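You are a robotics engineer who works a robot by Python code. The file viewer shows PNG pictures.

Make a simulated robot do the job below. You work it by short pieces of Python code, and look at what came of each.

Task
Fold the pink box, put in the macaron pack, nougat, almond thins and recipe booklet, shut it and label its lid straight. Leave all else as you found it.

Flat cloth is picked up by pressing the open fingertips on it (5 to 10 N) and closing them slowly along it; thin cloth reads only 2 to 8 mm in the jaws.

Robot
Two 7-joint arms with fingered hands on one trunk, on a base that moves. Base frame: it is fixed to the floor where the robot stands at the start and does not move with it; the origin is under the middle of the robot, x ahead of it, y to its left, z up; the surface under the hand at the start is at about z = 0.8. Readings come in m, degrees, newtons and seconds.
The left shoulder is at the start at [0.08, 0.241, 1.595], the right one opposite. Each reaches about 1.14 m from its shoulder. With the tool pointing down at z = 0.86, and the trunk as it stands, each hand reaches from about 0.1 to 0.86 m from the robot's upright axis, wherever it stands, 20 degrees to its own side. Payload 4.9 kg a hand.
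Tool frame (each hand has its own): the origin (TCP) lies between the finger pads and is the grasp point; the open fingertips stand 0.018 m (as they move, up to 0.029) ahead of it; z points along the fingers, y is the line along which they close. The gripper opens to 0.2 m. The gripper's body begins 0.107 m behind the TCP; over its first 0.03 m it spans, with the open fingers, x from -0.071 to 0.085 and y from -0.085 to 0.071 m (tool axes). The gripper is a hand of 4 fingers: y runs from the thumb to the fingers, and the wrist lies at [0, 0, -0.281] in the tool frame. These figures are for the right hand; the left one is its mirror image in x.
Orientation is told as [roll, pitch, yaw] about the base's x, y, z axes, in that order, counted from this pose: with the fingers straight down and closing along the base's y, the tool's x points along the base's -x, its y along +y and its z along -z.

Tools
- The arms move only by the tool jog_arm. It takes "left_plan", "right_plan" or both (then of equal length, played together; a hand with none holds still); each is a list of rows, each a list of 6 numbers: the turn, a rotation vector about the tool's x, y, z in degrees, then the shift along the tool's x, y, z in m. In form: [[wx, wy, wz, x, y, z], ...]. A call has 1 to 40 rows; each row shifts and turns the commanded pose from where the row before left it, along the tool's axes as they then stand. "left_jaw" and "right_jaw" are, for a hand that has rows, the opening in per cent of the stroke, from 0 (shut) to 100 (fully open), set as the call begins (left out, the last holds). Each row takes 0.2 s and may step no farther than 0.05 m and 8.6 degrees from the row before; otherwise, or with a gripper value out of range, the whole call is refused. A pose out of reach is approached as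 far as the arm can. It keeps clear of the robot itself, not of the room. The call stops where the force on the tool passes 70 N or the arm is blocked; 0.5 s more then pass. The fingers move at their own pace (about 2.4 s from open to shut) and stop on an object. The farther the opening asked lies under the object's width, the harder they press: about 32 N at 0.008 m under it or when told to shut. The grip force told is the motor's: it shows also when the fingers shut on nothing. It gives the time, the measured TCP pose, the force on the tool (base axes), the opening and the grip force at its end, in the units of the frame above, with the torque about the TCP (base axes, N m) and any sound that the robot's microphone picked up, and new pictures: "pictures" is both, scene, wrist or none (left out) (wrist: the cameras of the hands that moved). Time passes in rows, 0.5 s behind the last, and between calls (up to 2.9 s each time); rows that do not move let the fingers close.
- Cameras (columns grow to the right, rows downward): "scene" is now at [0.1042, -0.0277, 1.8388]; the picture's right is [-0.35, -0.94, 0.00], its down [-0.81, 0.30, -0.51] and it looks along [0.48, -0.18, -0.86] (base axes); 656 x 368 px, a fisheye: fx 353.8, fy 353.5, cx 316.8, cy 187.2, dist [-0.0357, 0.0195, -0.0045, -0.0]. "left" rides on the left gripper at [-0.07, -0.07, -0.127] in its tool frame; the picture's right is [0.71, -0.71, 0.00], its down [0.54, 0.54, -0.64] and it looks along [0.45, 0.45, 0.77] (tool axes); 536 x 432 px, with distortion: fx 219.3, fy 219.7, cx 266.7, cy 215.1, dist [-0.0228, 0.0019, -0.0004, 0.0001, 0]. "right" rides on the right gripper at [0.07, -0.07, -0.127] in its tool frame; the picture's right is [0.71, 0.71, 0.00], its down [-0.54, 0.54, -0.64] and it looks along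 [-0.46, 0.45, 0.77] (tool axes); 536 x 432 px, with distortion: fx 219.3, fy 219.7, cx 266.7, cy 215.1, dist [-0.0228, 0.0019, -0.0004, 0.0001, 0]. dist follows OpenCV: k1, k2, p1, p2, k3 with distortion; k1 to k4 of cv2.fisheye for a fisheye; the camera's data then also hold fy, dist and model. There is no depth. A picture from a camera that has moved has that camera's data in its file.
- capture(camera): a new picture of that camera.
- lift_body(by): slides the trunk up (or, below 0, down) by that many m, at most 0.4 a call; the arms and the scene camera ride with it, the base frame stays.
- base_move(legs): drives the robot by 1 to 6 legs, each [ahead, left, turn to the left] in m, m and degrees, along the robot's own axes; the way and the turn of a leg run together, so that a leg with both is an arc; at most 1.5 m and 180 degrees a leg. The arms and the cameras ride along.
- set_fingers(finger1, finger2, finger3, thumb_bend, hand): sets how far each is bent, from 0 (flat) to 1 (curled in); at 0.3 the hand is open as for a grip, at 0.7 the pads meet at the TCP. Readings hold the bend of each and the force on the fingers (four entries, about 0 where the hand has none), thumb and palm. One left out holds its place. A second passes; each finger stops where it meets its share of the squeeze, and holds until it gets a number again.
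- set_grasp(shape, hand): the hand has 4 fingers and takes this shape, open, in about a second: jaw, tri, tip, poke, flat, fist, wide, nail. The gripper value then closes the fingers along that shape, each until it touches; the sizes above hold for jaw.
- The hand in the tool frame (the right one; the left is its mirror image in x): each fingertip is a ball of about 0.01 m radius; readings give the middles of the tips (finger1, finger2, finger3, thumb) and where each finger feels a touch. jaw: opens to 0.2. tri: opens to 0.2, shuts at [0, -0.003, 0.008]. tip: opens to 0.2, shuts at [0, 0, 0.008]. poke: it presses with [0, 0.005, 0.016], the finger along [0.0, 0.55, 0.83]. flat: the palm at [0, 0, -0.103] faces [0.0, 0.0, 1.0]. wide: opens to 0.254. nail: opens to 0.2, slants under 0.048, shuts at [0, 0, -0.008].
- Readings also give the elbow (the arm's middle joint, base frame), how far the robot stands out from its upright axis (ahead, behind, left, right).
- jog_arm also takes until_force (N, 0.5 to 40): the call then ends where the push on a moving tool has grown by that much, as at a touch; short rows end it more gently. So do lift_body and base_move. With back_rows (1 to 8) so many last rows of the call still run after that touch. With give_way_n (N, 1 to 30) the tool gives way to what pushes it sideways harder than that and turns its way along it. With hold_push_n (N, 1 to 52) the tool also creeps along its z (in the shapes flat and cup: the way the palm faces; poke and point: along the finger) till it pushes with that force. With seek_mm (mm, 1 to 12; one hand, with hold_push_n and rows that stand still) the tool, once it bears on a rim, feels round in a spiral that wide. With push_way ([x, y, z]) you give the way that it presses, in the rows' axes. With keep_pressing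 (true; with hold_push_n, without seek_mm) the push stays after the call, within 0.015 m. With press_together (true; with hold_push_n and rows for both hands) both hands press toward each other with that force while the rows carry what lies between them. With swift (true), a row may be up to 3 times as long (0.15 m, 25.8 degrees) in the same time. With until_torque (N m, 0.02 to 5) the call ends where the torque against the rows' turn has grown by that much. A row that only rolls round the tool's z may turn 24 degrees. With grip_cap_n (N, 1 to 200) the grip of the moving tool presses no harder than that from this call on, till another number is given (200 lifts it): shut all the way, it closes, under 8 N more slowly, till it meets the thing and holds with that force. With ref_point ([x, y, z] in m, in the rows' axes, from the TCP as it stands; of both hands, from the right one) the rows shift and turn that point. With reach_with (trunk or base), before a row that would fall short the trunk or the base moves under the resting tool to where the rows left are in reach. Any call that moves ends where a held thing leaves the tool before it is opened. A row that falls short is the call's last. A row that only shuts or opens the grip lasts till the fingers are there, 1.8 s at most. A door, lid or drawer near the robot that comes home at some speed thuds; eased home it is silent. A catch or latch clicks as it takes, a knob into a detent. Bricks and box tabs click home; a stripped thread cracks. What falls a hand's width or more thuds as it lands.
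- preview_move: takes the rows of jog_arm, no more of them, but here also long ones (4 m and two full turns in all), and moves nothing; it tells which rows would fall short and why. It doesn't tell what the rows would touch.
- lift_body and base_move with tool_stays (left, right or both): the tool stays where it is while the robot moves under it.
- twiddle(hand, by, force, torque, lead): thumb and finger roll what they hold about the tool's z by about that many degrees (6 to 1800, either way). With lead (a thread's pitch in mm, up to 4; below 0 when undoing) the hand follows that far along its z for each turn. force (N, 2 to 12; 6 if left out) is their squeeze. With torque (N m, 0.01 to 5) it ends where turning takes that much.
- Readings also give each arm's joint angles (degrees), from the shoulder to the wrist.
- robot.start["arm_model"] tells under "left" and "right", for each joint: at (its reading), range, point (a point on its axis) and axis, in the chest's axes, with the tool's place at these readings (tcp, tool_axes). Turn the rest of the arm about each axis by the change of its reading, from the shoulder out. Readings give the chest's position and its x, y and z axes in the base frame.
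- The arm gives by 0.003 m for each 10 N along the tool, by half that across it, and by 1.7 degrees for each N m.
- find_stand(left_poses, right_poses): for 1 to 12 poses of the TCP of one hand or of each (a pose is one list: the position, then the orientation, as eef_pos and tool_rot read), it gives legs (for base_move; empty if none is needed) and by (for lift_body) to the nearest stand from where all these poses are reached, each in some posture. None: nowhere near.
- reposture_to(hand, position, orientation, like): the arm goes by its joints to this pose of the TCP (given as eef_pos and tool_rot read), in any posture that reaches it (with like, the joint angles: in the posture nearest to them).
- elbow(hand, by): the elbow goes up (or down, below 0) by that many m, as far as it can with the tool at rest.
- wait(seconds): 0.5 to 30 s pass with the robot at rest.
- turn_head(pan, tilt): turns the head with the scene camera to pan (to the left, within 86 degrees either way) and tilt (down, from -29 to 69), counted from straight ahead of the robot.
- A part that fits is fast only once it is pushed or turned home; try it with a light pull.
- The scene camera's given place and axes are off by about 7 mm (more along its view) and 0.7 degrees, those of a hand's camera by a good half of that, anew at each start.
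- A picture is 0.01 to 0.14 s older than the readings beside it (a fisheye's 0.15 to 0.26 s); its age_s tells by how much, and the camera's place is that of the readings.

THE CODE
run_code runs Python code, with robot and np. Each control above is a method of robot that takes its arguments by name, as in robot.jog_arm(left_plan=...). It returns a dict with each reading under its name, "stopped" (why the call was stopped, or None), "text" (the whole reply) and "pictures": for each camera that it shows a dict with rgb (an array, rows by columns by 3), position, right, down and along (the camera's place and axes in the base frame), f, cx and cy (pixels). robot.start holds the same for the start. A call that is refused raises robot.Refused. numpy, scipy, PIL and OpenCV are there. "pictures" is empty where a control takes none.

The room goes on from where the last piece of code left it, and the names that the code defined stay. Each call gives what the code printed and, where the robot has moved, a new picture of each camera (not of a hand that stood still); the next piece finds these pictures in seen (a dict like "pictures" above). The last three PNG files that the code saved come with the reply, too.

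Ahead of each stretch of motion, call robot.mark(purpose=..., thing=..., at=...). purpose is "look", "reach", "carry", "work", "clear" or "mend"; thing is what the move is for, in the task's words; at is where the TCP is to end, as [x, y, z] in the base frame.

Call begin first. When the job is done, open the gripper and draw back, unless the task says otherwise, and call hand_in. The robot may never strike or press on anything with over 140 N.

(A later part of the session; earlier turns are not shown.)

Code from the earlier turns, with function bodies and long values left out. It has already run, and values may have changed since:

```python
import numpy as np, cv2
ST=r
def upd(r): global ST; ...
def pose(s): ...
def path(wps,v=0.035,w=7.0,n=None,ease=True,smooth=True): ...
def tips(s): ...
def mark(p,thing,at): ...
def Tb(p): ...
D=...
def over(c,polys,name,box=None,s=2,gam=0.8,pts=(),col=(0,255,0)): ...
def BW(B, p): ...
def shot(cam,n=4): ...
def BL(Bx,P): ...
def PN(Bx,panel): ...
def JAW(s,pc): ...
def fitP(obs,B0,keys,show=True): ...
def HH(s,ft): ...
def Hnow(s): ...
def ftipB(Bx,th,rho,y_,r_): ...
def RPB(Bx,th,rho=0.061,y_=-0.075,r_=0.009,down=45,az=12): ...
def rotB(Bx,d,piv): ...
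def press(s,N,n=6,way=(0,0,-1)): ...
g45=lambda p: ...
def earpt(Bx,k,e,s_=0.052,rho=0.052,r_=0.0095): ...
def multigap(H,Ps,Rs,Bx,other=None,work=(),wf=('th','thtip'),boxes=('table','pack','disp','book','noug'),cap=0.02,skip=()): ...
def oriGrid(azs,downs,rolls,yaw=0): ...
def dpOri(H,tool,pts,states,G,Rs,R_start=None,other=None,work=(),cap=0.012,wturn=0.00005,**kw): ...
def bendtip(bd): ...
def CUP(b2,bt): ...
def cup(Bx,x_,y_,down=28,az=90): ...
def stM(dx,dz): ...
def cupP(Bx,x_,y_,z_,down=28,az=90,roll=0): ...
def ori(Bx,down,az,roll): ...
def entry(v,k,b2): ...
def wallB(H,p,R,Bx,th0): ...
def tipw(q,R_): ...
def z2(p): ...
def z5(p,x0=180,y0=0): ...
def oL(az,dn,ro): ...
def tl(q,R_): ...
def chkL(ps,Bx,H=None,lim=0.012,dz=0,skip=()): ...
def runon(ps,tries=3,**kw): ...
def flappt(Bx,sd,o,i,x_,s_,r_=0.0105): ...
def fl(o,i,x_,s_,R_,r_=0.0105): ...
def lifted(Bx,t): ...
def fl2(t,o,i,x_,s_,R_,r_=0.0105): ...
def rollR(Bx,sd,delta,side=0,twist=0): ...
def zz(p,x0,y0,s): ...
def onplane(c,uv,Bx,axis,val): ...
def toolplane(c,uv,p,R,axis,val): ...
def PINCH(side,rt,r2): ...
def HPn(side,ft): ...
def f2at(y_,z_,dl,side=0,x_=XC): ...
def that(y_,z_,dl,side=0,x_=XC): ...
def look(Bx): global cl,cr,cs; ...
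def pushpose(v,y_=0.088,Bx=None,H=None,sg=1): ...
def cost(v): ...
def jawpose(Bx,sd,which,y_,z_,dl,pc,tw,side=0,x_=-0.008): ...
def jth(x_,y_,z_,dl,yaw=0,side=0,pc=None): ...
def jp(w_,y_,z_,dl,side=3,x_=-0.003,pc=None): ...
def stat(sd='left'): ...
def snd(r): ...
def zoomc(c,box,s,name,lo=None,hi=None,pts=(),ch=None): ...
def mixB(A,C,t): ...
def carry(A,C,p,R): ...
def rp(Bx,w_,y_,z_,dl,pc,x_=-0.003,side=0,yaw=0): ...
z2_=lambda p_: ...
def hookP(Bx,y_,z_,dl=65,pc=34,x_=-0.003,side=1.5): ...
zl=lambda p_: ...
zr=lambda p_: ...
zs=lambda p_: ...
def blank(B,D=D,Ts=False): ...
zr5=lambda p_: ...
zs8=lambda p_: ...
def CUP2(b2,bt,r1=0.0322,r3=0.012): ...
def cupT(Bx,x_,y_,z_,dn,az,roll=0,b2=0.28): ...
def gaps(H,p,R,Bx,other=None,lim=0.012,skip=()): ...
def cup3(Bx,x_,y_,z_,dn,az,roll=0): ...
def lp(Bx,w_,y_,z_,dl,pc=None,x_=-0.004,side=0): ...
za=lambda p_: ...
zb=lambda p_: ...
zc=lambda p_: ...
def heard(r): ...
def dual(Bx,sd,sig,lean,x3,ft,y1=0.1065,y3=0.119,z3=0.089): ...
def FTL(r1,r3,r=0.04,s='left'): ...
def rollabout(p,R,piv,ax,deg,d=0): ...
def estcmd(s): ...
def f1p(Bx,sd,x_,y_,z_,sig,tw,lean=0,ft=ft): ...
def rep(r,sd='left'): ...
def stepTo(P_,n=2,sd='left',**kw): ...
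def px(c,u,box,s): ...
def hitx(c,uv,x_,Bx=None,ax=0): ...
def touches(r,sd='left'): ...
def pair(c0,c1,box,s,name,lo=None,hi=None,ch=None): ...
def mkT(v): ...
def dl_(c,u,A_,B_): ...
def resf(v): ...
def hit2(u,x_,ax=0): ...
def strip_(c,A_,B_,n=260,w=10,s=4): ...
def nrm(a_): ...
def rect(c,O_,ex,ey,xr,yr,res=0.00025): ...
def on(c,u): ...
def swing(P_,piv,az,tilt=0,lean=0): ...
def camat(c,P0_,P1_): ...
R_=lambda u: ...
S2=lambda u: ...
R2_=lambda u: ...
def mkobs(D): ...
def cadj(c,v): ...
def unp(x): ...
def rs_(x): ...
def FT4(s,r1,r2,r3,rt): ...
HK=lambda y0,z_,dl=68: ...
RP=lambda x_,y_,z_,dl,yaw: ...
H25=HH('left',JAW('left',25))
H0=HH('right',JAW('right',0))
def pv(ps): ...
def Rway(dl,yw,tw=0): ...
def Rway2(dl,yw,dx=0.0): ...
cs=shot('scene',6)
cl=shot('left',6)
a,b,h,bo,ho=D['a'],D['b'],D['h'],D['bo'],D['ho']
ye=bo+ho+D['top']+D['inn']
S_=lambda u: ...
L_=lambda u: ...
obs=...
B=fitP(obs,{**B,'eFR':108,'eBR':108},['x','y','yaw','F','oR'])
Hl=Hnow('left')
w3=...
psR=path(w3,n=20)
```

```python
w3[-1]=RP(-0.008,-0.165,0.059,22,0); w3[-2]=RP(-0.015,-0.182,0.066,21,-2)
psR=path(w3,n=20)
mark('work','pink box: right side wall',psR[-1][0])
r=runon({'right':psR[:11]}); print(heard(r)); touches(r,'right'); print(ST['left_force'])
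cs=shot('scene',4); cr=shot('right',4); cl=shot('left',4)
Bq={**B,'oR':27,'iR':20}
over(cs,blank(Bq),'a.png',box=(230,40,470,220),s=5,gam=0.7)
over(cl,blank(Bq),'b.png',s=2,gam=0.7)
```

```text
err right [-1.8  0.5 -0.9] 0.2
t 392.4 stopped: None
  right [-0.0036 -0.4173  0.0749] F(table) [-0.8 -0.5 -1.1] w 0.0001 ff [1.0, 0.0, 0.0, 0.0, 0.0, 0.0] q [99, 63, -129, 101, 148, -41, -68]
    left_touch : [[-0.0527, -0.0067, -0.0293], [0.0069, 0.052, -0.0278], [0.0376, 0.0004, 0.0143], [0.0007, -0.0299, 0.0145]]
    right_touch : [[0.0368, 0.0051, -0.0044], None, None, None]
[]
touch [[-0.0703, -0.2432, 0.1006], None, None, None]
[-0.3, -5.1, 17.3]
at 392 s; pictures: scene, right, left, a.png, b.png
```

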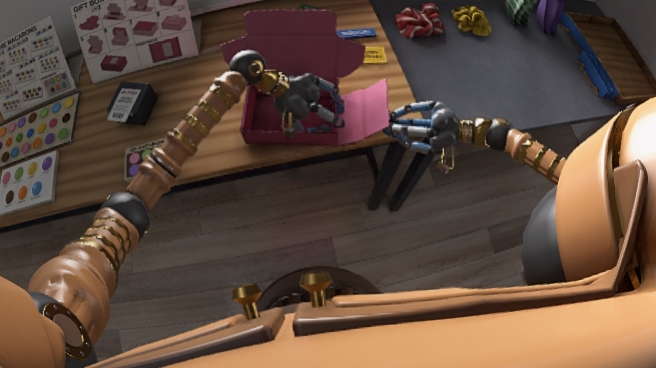

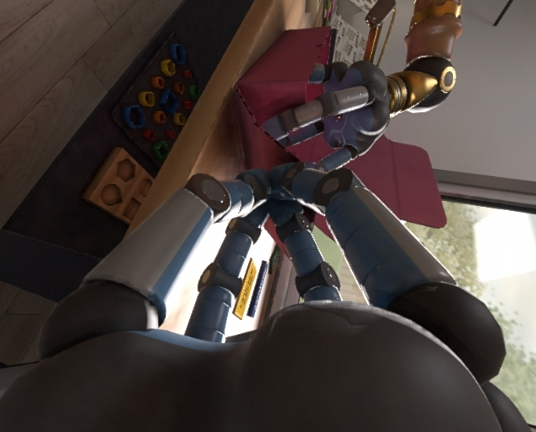

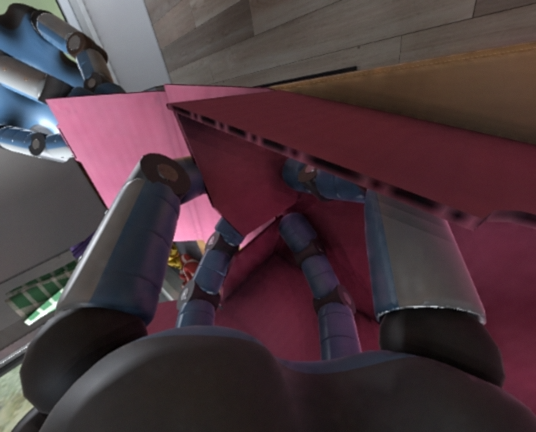

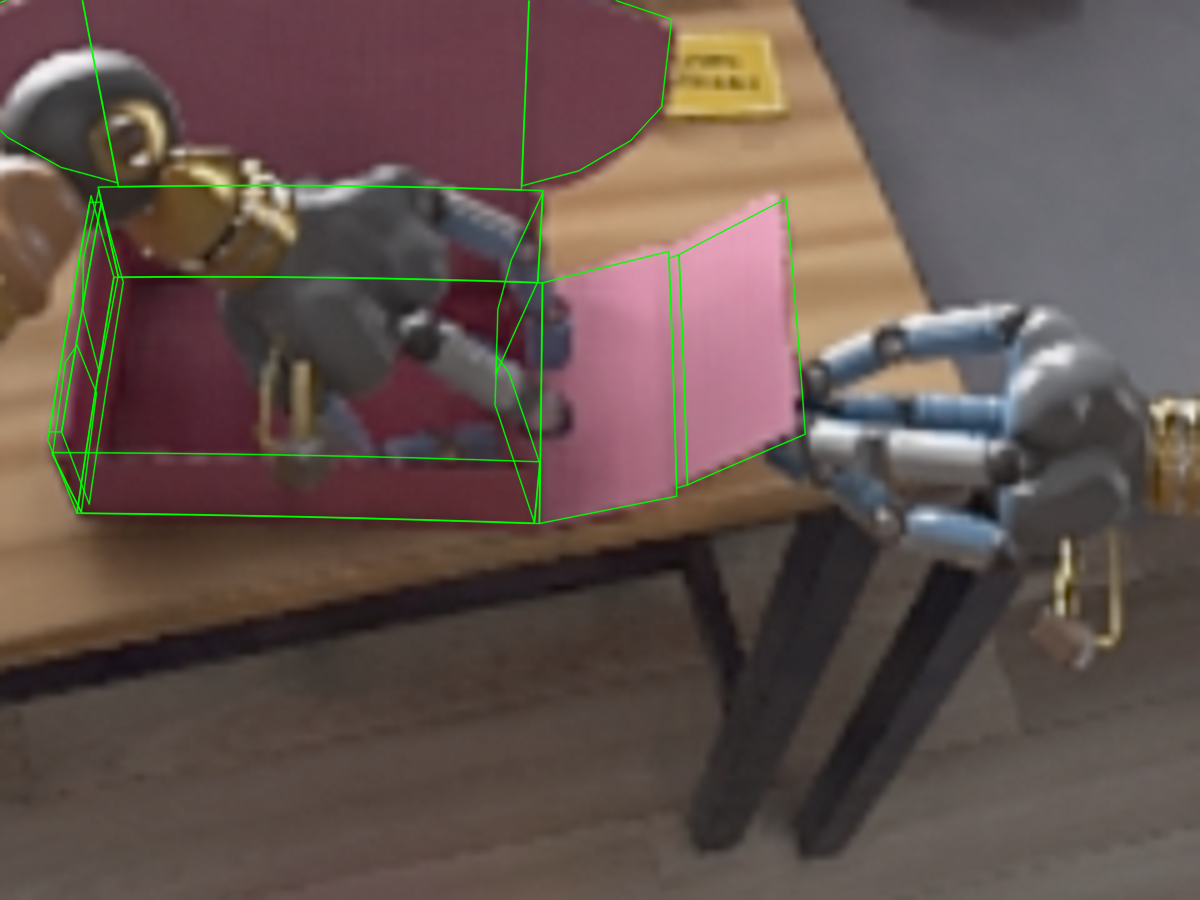

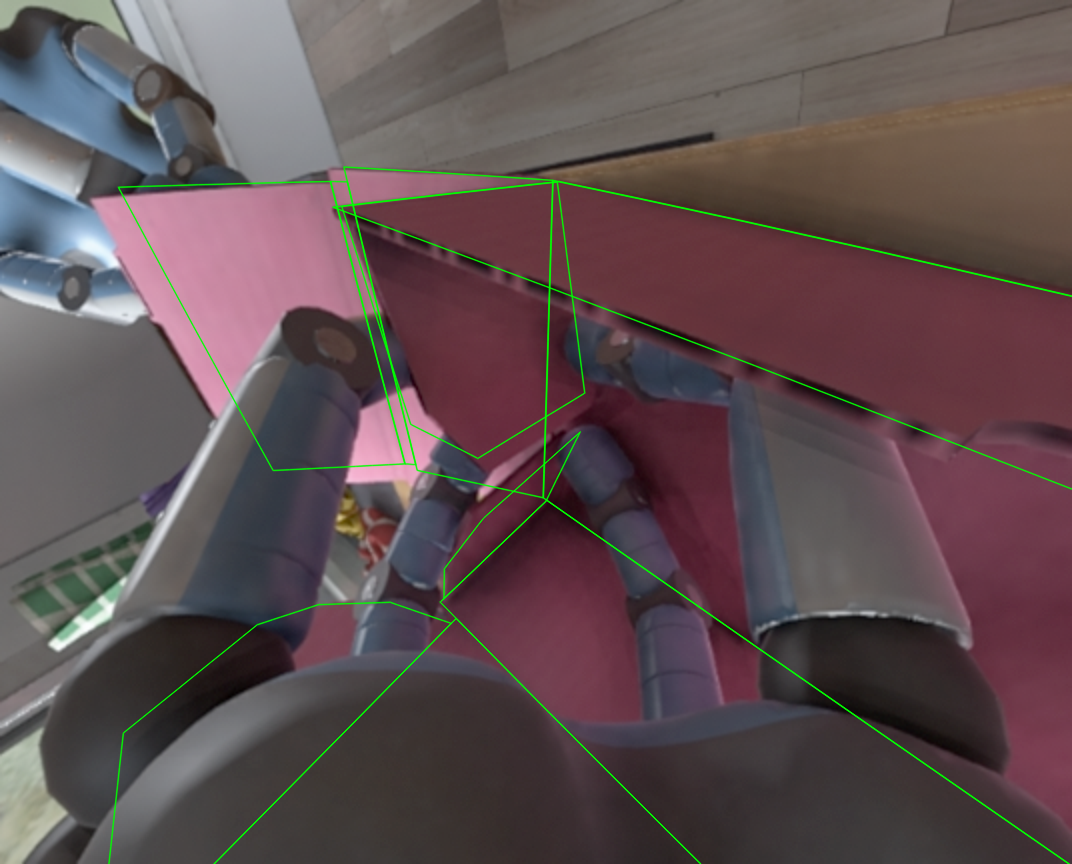

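```python
r=runon({'right':psR[11:]}); print(heard(r)); touches(r,'right'); print(ST['left_force'],ST['left_finger forces']); touches(r)
cs=shot('scene',4); cr=shot('right',4); cl=shot('left',4)
Bq={**B,'oR':67,'iR':20}
over(cs,blank(Bq),'a.png',box=(230,40,470,220),s=5,gam=0.7)
over(cl,blank(Bq),'b.png',s=2,gam=0.7); over(cr,blank(Bq),'c.png',s=2,gam=0.7)
```

```text
err right [ 0.5 -1.7  1.2] 0.1
t 394.6 stopped: None
  right [ 0.0565 -0.3529  0.0672] F(table) [-0.  -1.2 -0.1] w 0.0001 ff [0.1, 0.0, 0.0, 0.1, 0.0, 0.0] q [83, 62, -121, 96, 138, -43, -57]
    left_touch : [[-0.0528, -0.007, -0.0286], [0.0076, 0.0524, -0.0277], [0.0382, -0.0004, 0.0141], [0.001, -0.0309, 0.0151]]
[]
Traceback (most recent call last):
  File "code265", line 1, in <module>
    r=runon({'right':psR[11:]}); print(heard(r)); touches(r,'right'); print(ST['left_force'],ST['left_finger forces']); touches(r)
                                                  ~~~~~~~^^^^^^^^^^^
  File "code231", line 4, in touches
    p,R=pose(sd); print('touch',[None if t_ is None else BL(B,p+R@np.array(t_)).round(4).tolist() for t_ in r[sd+'_touch']])
                                                                                                            ~^^^^^^^^^^^^^
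KeyError: 'right_touch'
at 395 s; pictures: scene, right
```

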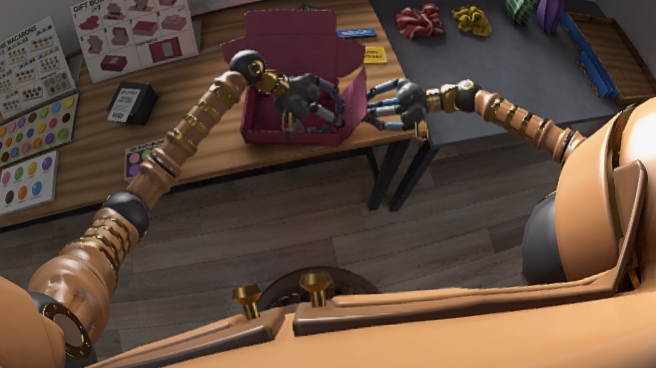

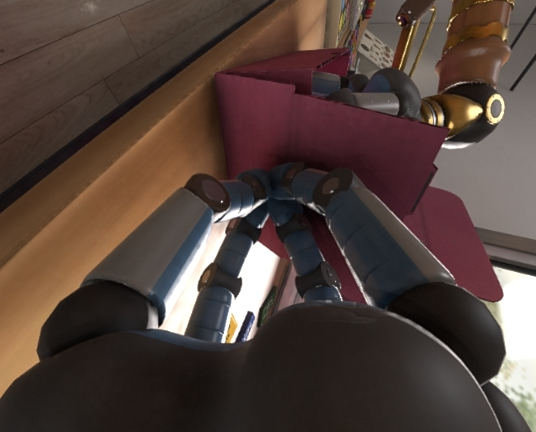

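```python
def touches(r,sd='left'):
    p,R=pose(sd); print('touch',sd,[None if t_ is None else BL(B,p+R@np.array(t_)).round(4).tolist() for t_ in r.get(sd+'_touch',[])])
print(ST['left_force'],ST['left_finger forces'],BL(B,tips('right')).round(3))
cs=shot('scene',4); cr=shot('right',4); cl=shot('left',4)
Bq={**B,'oR':62,'iR':15}
over(cs,blank(Bq),'a.png',box=(230,40,470,220),s=5,gam=0.7)
over(cl,blank(Bq),'b.png',s=2,gam=0.7); over(cr,blank(Bq),'c.png',s=2,gam=0.7)
```

```text
[1.1, -3.7, 18.6] [15.6, 2.2, 5.6, 0.0, 17.3, 0.0] [[-0.015 -0.163  0.067]
 [-0.002 -0.164  0.066]
 [ 0.001 -0.168  0.054]
 [-0.013 -0.168  0.055]]
at 395 s; pictures: a.png, b.png, c.png
```

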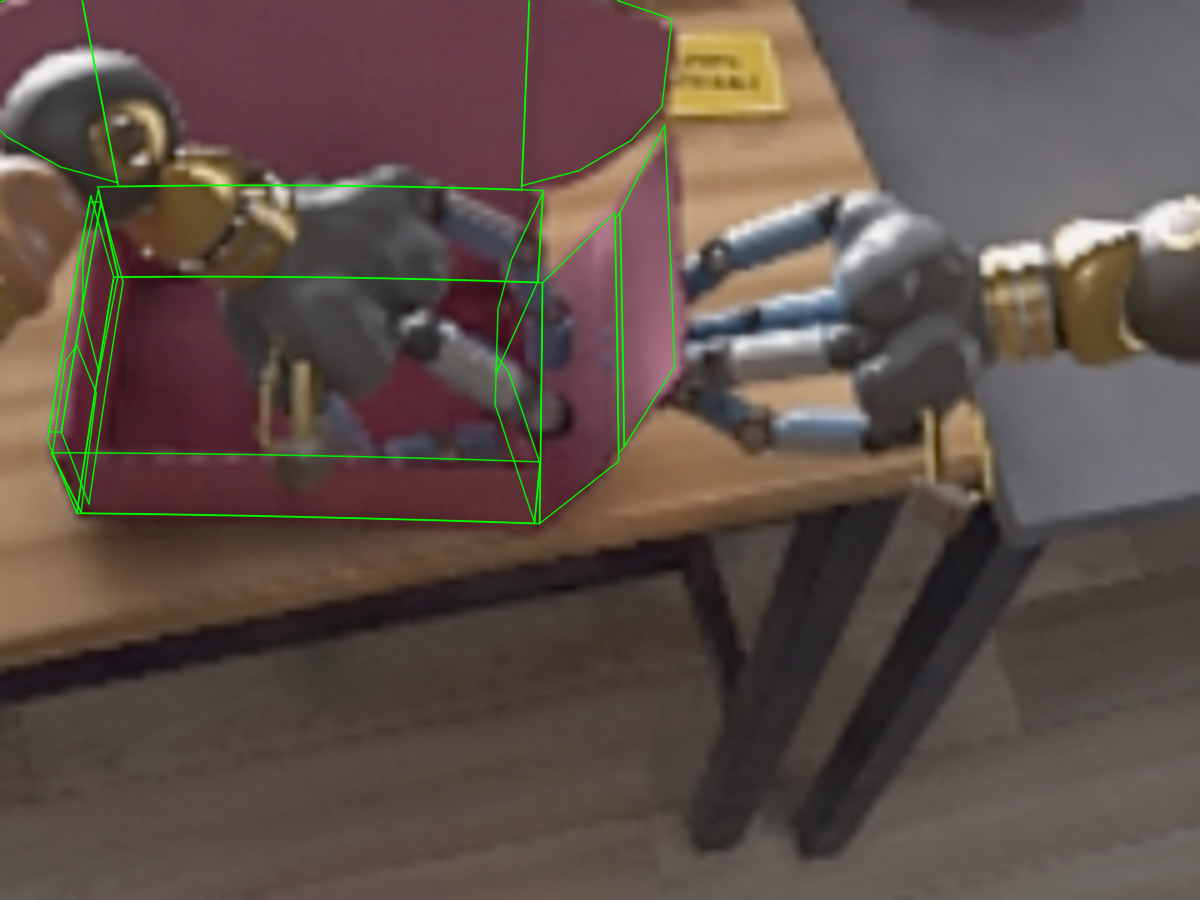

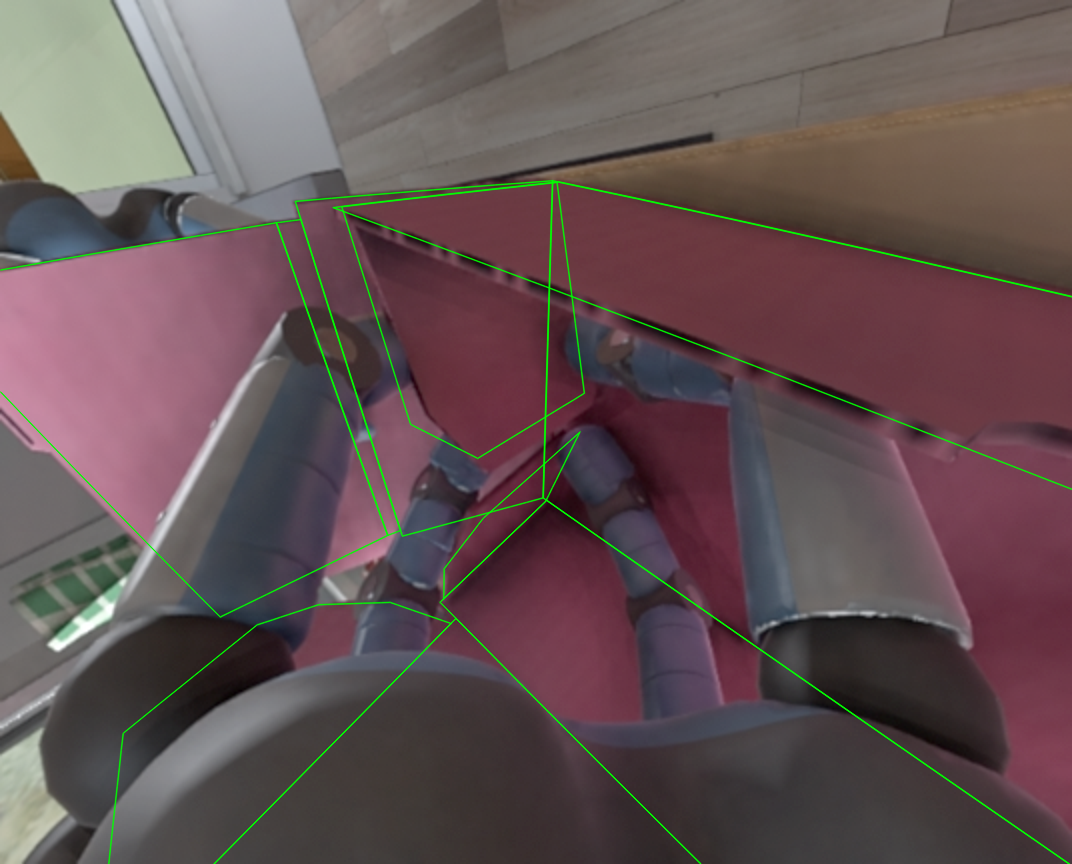

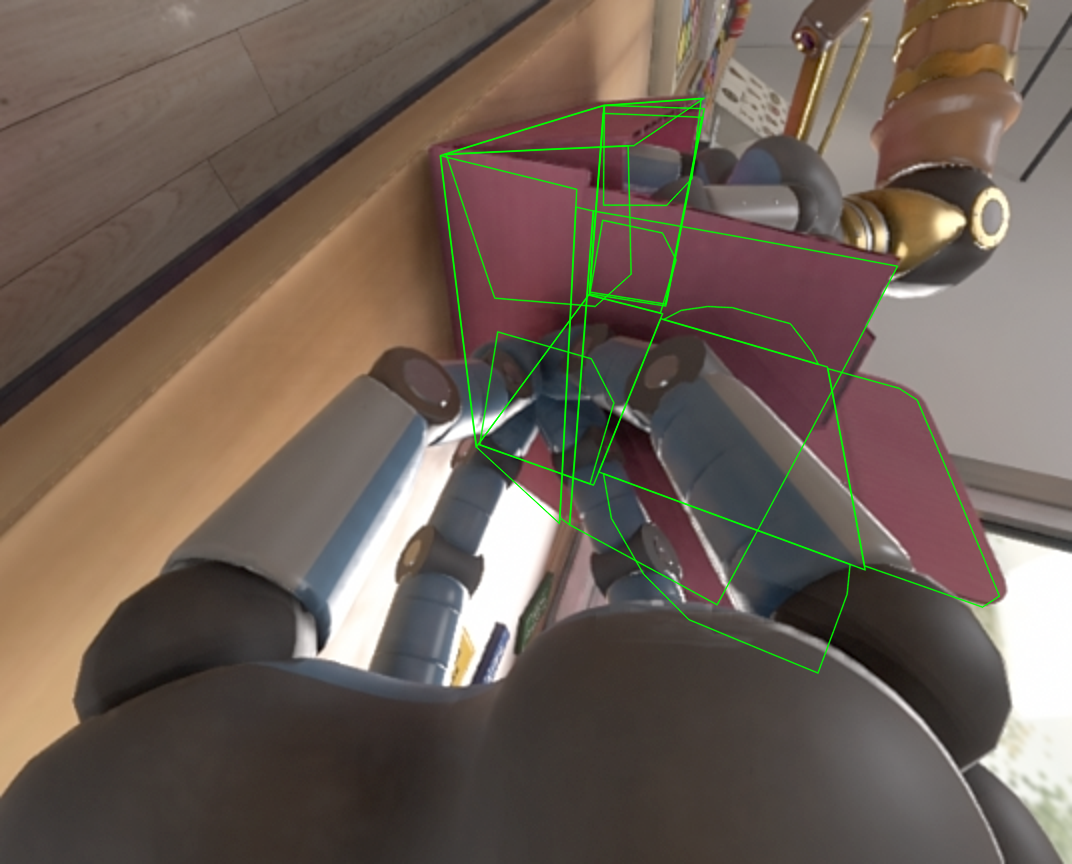

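```python
r=upd(robot.wait(seconds=0.5)); print(r['right_force'],r['right_finger forces'],r['left_force'],r['left_finger forces']); touches(r,'right'); touches(r)
cl=shot('left',8); cs=shot('scene',8); cr=shot('right',8)
zoomc(cl,(130,140,270,280),7,'a.png',lo=5,hi=190); zoomc(cs,(320,70,400,150),10,'b.png',lo=5,hi=200); zoomc(cr,(200,60,460,240),5,'c.png',lo=5,hi=150)
```

```text
[-0.9, -2.0, 0.4] [0.0, 0.0, 0.0, 0.1, 0.1, 0.1] [0.3, -5.1, 18.2] [15.6, 2.3, 5.8, 0.0, 17.5, 0.0]
touch right []
touch left [[-0.0515, -0.1088, 0.0733], [0.0331, -0.1074, 0.0721], [0.0175, -0.0929, 0.0012], [-0.0298, -0.0977, 0.0034]]
at 395 s; pictures: scene, a.png, b.png, c.png
```

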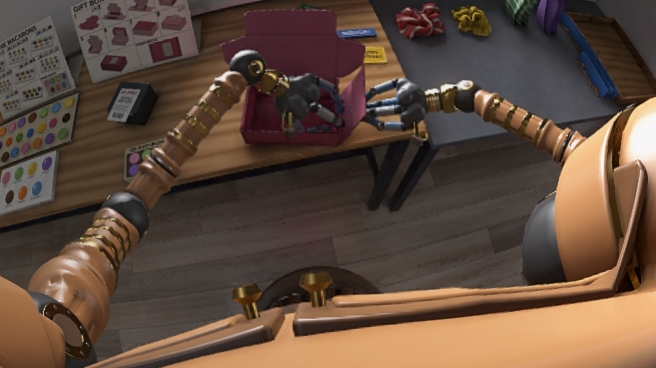

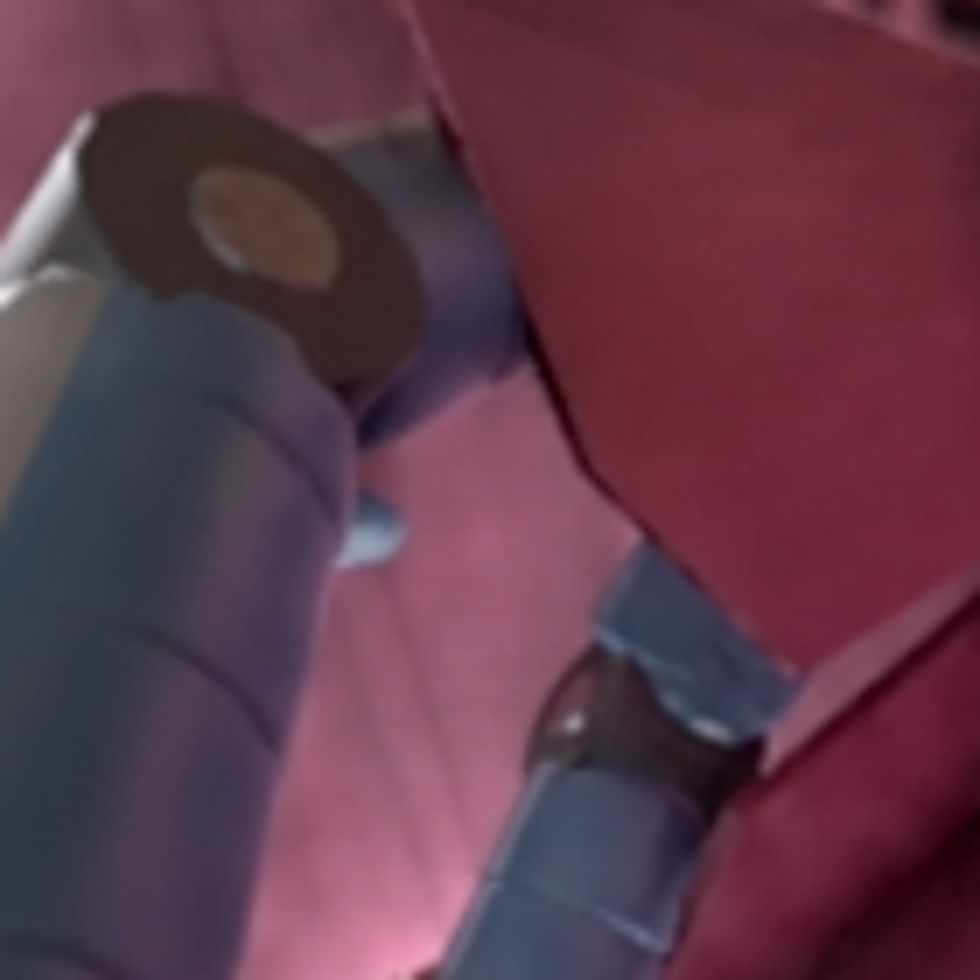

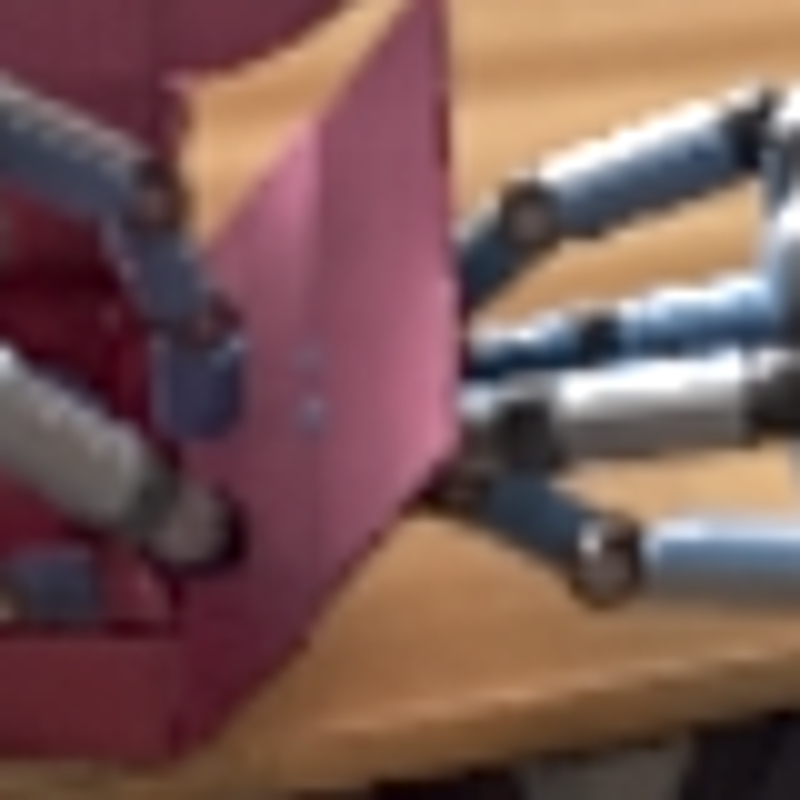

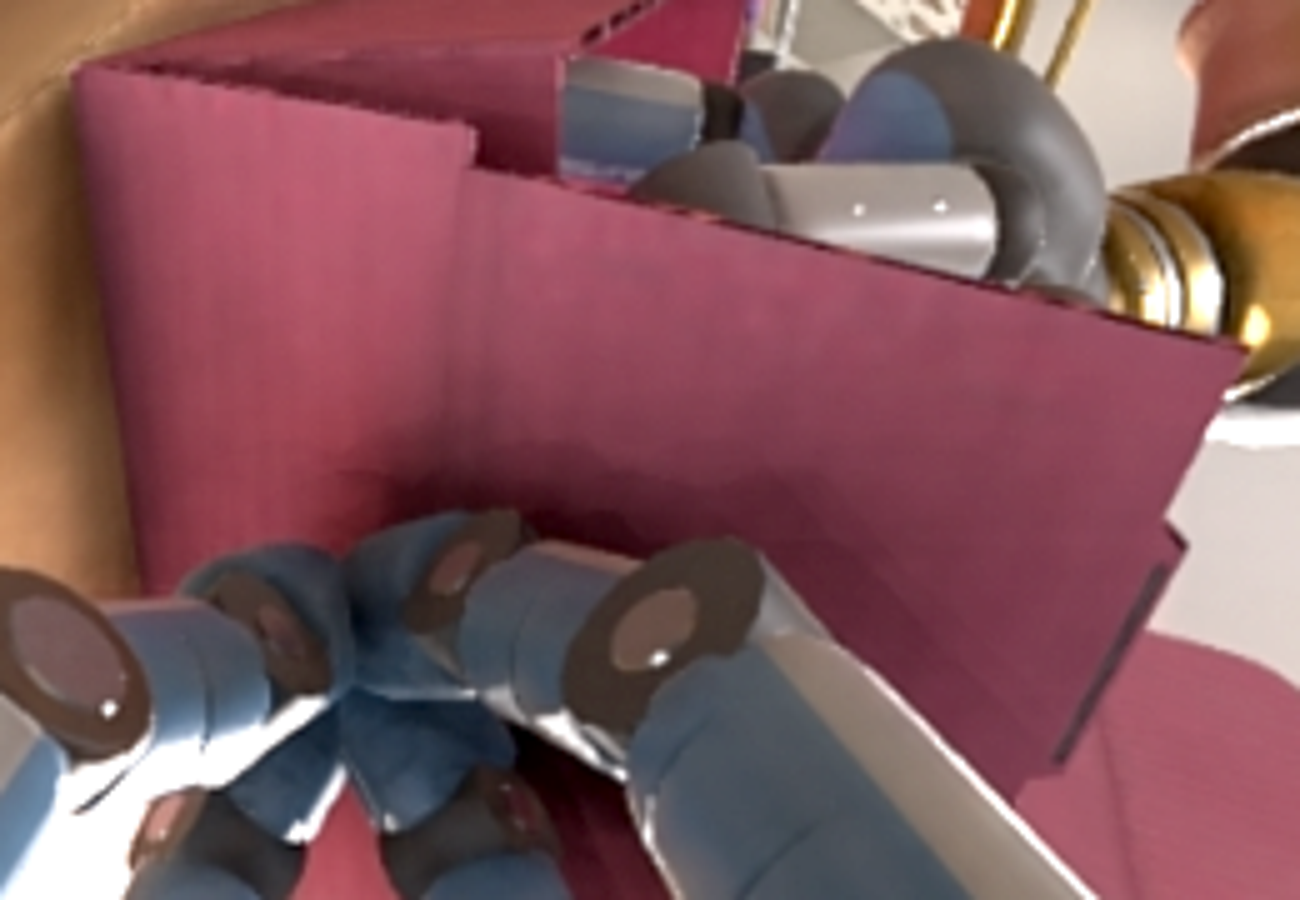

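```python
R2c=lambda u:px(cr,u,(200,60,460,240),5); S_=lambda u:px(cs,u,(320,70,400,150),10)
obs=[(cr,'base',(-a,-bo),R2c((78,70))),(cr,'oR',(-a,-(bo+ho)),R2c((472,127))),(cr,'iR',(-0.073,-ye),R2c((1248,350))),(cr,'F',(-a-h,-b),R2c((565,52))),
 (cs,'base',(-a,-bo),S_((180,758))),(cs,'F',(-a-h,-b),S_((180,632))),(cs,'B',(a+D['hb'],-b),S_((178,85))),(cs,'iR',(-0.073,-ye),S_((455,440))),(cs,'oR',(a,-(bo+ho)),S_((305,120))),(cs,'base',(-a,bo),px(cs,(115,440),(230,80,430,170),7))]
Bq=fitP(obs,{**B,'oR':63,'iR':13},['x','y','yaw','F','B','oR','iR']); B={**Bq}; N_=PN(B,'base')
ftR=FTL(0.035,0.035,0.035,'right')
def dualR(Bx,sig,x3,y1,y3,z3,lean=-4):
    P_,tw=dual(Bx,'R',sig,lean,x3,ftR,y1=y1,y3=y3,z3=z3); return P_
def rollway(Bx):
    U=lambda y_,z_,dl,**k:rp(Bx,'in',y_,z_,dl,25,x_=0,**k); O_=lambda y_,z_,dl,**k:rp(Bx,'out',y_,z_,dl,25,x_=0,**k)
    return [U(-0.227,0.085,20),U(-0.195,0.101,20),U(-0.16,0.111,21),U(-0.128,0.111,23),O_(-0.1345,0.062,33),O_(-0.133,0.06,51),O_(-0.133,0.056,70,side=5),O_(-0.133,0.047,88,side=12)]
w_=rollway(B); q1=path([pose('right'),w_[0]],n=4); q2=path(w_,n=22); Pd=dualR(B,38,0.052,0.111,0.1175,0.0955); q3=path([w_[-1],Pd],n=8)
print(pv({'right':q1+q2+q3})); print(BL(B,Pd[0]+np.array(ftR)@Pd[1].T).round(3))
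AN=jawpose(B,'L','out',0.045,0.011,70,25,-45,x_=0.0); Hr25=HH('right',JAW('right',25))
print(gaps(H25,*AN,{**B,'oR':90,'iR':90,'eFR':90,'eBR':90},lim=0.02))
for i,P_ in enumerate(q2+q3): print(i,BL(B,P_[0]+np.array(ftR)@P_[1].T)[[0,2]].round(3).tolist(),gaps(Hr25,*P_,{**B,'oR':90,'iR':180,'eFR':90,'eBR':90},(H25,*AN),lim=0.008,skip=('iR','oR','tR','eFR','eBR')))
```

```text
res [ 4.2 -0.8  0.2  2.   3.   0.3  4.4 -0.  -0.3 -0.1 -0.2 -0.4  0.7  0.
  0.4  0.   0.7  0.7 -1.4  0.7] {'x': 0.1043, 'y': -0.1852, 'yaw': -14.5872, 'F': 86.4158, 'B': 83.5447, 'oR': 65.7206, 'iR': 5.7217}
every row is in reach
[[-0.003 -0.111  0.052]
 [ 0.029 -0.079  0.074]
 [ 0.052 -0.118  0.096]
 [ 0.021 -0.149  0.074]]
{'base:f1': 15, 'base:f2': 15, 'base:f3': -2, 'base:th': -2, 'F:th': 19, 'lid:palm': 20, 'eFL:th': 14, 'eBL:f3': 13, 'oL:f3': 16, 'oL:th': 16, 'tL:f3': 10, 'tL:th': 10, 'iL:f3': 10, 'iL:th': 10, 'table:f1': 17, 'table:f2': 17, 'table:f3': 1, 'table:th': 1}
0 [[-0.025, -0.219, 0.09], [0.025, -0.236, 0.043]] {}
1 [[-0.025, -0.202, 0.098], [0.025, -0.219, 0.051]] {}
2 [[-0.025, -0.183, 0.106], [0.025, -0.2, 0.059]] {}
3 [[-0.025, -0.162, 0.111], [0.025, -0.179, 0.065]] {}
4 [[-0.025, -0.138, 0.111], [0.025, -0.157, 0.065]] {}
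5 [[-0.025, -0.123, 0.11], [0.025, -0.143, 0.065]] {}
6 [[-0.025, -0.113, 0.107], [0.025, -0.137, 0.064]] {}
7 [[-0.025, -0.107, 0.103], [0.025, -0.134, 0.062]] {}
8 [[-0.025, -0.103, 0.1], [0.025, -0.133, 0.061]] {}
9 [[-0.025, -0.1, 0.098], [0.025, -0.133, 0.061]] {}
10 [[-0.025, -0.097, 0.095], [0.025, -0.133, 0.06]] {}
11 [[-0.025, -0.095, 0.092], [0.025, -0.133, 0.06]] {}
12 [[-0.025, -0.093, 0.088], [0.025, -0.133, 0.06]] {}
13 [[-0.025, -0.091, 0.084], [0.025, -0.133, 0.06]] {}
14 [[-0.026, -0.089, 0.079], [0.025, -0.133, 0.059]] {}
15 [[-0.026, -0.087, 0.074], [0.025, -0.133, 0.059]] {}
16 [[-0.026, -0.086, 0.069], [0.025, -0.133, 0.058]] {}
17 [[-0.026, -0.085, 0.064], [0.025, -0.133, 0.057]] {}
18 [[-0.026, -0.084, 0.058], [0.025, -0.133, 0.056]] {}
19 [[-0.025, -0.084, 0.052], [0.024, -0.133, 0.054]] {}
20 [[-0.025, -0.084, 0.047], [0.024, -0.133, 0.053]] {}
21 [[-0.025, -0.084, 0.044], [0.024, -0.133, 0.052]] {}
22 [[-0.024, -0.085, 0.044], [0.027, -0.132, 0.055]] {}
23 [[-0.022, -0.088, 0.045], [0.031, -0.131, 0.061]] {}
24 [[-0.019, -0.092, 0.046], [0.036, -0.129, 0.068]] {'F:f1': 7}
25 [[-0.016, -0.097, 0.047], [0.041, -0.127, 0.075]] {'F:f1': 4}
26 [[-0.013, -0.101, 0.048], [0.045, -0.124, 0.081]] {'F:f1': 2}
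27 [[-0.009, -0.105, 0.05], [0.048, -0.121, 0.087]] {'F:f1': 2}
28 [[-0.005, -0.109, 0.051], [0.051, -0.119, 0.093]] {'F:f1': 2}
29 [[-0.003, -0.111, 0.052], [0.052, -0.118, 0.096]] {'F:f1': 1}
at 395 s; pictures: scene
```

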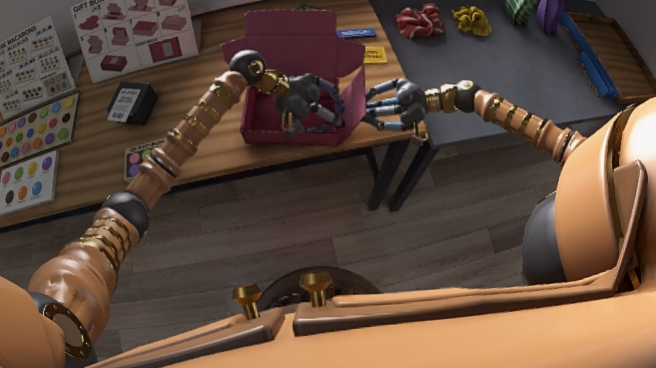

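```python
mark('work','pink box: right side wall',w_[0][0])
p,R=pose('right'); q1=path([(p,R),(p+N_@[0.002,-0.03,0.0],R),w_[0]],n=6)
r=runon({'right':q1},right_jaw=25); print(heard(r)); touches(r,'right')
mark('clear','pink box: right ears',pose('left')[0])
r=upd(robot.set_fingers(finger1=0.42,finger2=0.42,hand='left')); print(r['t'],r['left_bend'],r['left_finger forces'],r['left_force'],heard(r)); print(BL(B,tips('left')).round(4)); touches(r)
cs=shot('scene',4); cr=shot('right',4); cl=shot('left',4)
Bq={**B,'oR':40,'iR':10,'eFR':80,'eBR':80}
over(cs,blank(Bq),'a.png',box=(230,40,470,220),s=5,gam=0.7)
over(cl,blank(Bq),'b.png',s=2,gam=0.7)
```

```text
err right [0.8 0.5 0.3] 0.5
t 396.8 stopped: None
  right [ 0.044  -0.4198  0.0688] F(table) [ 0.   0.3 -0.2] w 0.0497 ff [0.3, 0.0, 0.1, 0.0, 0.1, 0.0] q [87, 62, -120, 91, 141, -52, -62]
    left_touch : [[-0.0532, -0.0066, -0.0292], [0.0071, 0.0516, -0.0277], [0.0386, 0.0002, 0.0139], [0.0006, -0.0312, 0.0154]]
[]
touch right []
398.0 [0.49, 0.51, 0.61, 0.6] [0.8, 0.4, 6.3, 0.1, 8.6, 0.1] [-0.2, 0.5, 14.8] []
[[-0.0518 -0.1408  0.0496]
 [ 0.0349 -0.138   0.0503]
 [ 0.0201 -0.093   0.009 ]
 [-0.0274 -0.0926  0.0109]]
touch left [[-0.0625, -0.1206, 0.0742], [0.0462, -0.1191, 0.0738], [0.0201, -0.0921, -0.0012], [-0.0234, -0.0968, -0.0007]]
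at 398 s; pictures: scene, right, left, a.png, b.png
```

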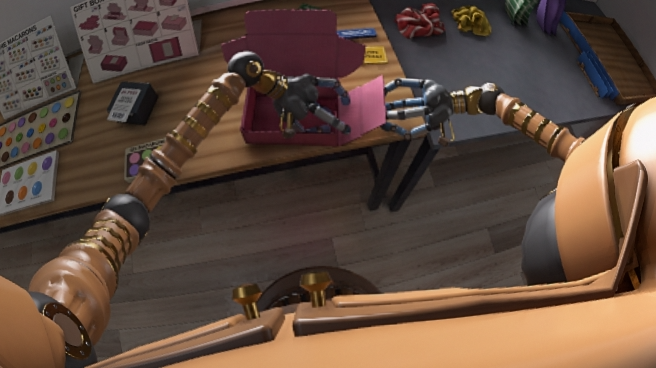

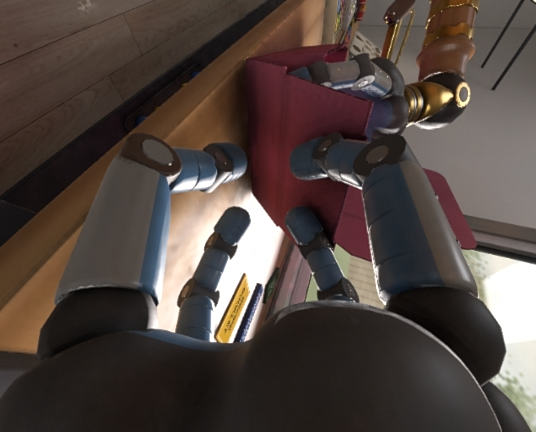

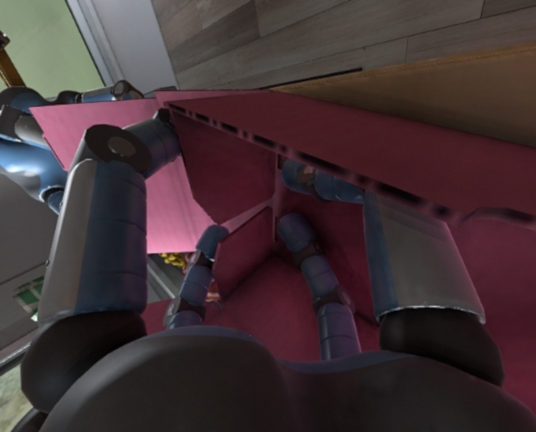

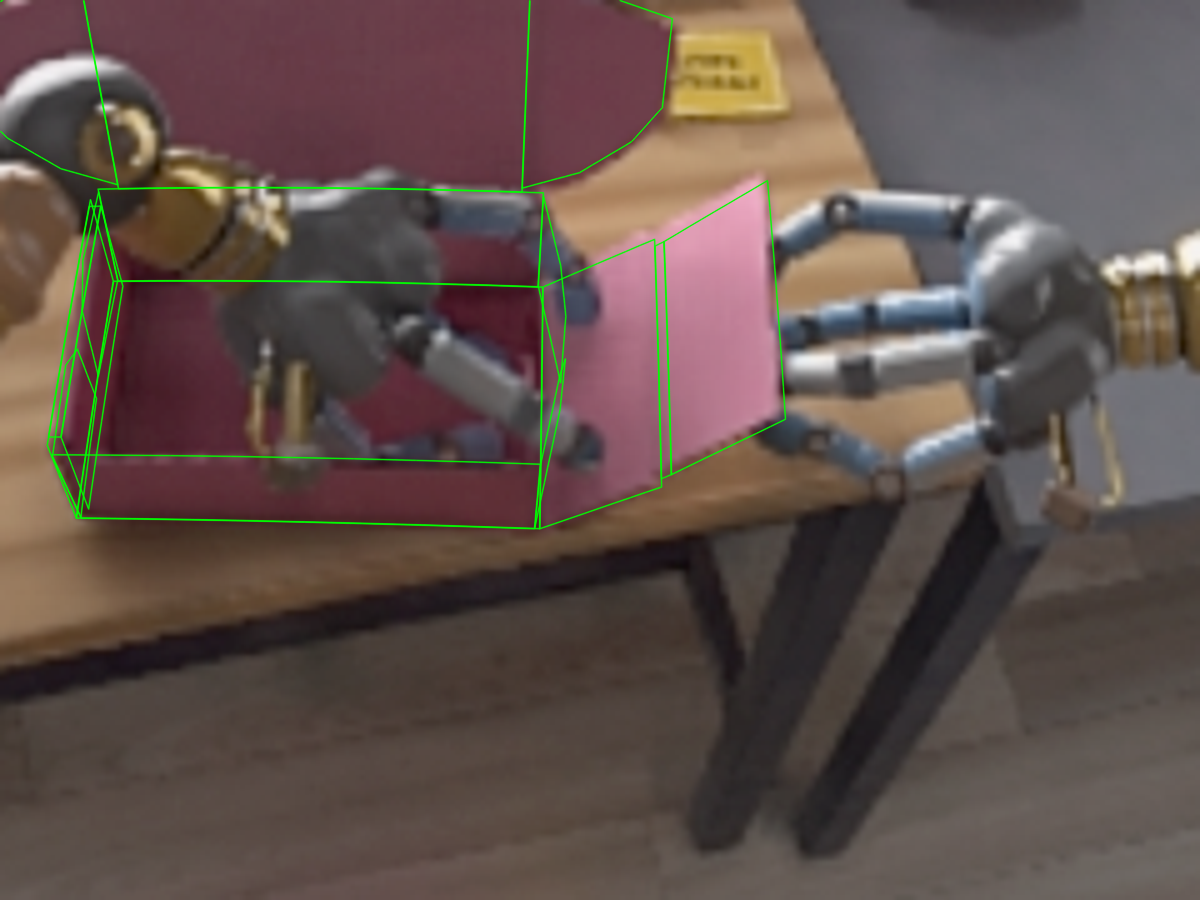

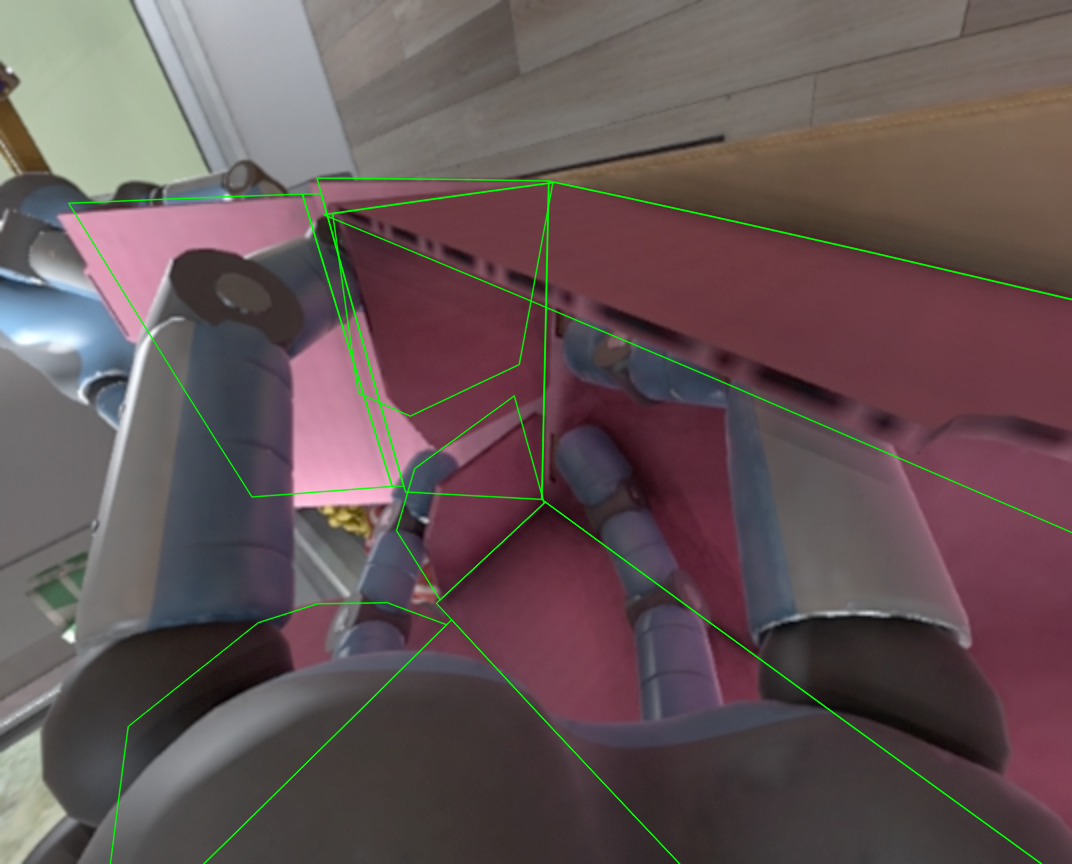

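```python
estcmd('left'); p,R=pose('left')
AN=jawpose(B,'L','out',0.045,0.002,70,25,-45,x_=0.0); ANu=jawpose(B,'L','out',0.03,0.06,68,25,-45,x_=0.0)
mid_=jawpose(B,'L','out',-0.04,0.075,58,25,-45,x_=-0.002)
psL=[(p+N_@[0,-0.003,0.022],R),(p+N_@[0,-0.004,0.05],R)]; psL+=path([psL[-1],mid_,ANu,AN],n=10)
Hn=Hnow('left')
for i,P_ in enumerate(psL): print(i,gaps(Hn if i<4 else H25,*P_,{**Bq,'eFR':85,'eBR':85},lim=0.008,skip=('table',)))
mark('reach','pink box: hold the floor down',AN[0])
r=runon({'left':psL},left_jaw=25); print(heard(r)); touches(r); print(BL(B,tips('left')).round(4))
cs=shot('scene',6); cr=shot('right',6); cl=shot('left',6)
over(cs,blank(Bq),'a.png',box=(230,40,470,220),s=5,gam=0.7)
over(cl,blank(Bq),'b.png',s=2,gam=0.7); over(cr,blank(Bq),'c.png',s=2,gam=0.7)
```

```text
0 {'eFR:f1': 4, 'eBR:f2': -3}
1 {}
2 {}
3 {}
4 {}
5 {}
6 {}
7 {}
8 {}
9 {}
10 {'base:f3': 2, 'base:th': 2}
11 {'base:f1': 6, 'base:f2': 6, 'base:f3': -11, 'base:th': -11, 'tL:f3': 8, 'tL:th': 8, 'iL:f3': 8, 'iL:th': 8}
  err left [-3.7  2.4  7.2] 0.4
t 401.0 stopped: None
  left [ 0.1068 -0.159   0.0292] F(table) [-2.6  2.6 17.8] w 0.0511 ff [0.1, 0.0, 6.9, 0.0, 11.0, 0.0] q [33, 45, -82, 91, 61, -84, -8]
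    left_touch : [None, None, [0.0308, -0.0026, 0.0181], [0.0057, -0.032, 0.0167]]
[]
touch left [None, None, [0.0157, 0.0418, -0.0], [-0.0228, 0.0453, 0.0005]]
[[-0.0277  0.0006  0.0256]
 [ 0.0201 -0.0007  0.0256]
 [ 0.0211  0.0442  0.0112]
 [-0.026   0.045   0.0123]]
at 401 s; pictures: scene, left, a.png, b.png, c.png
```

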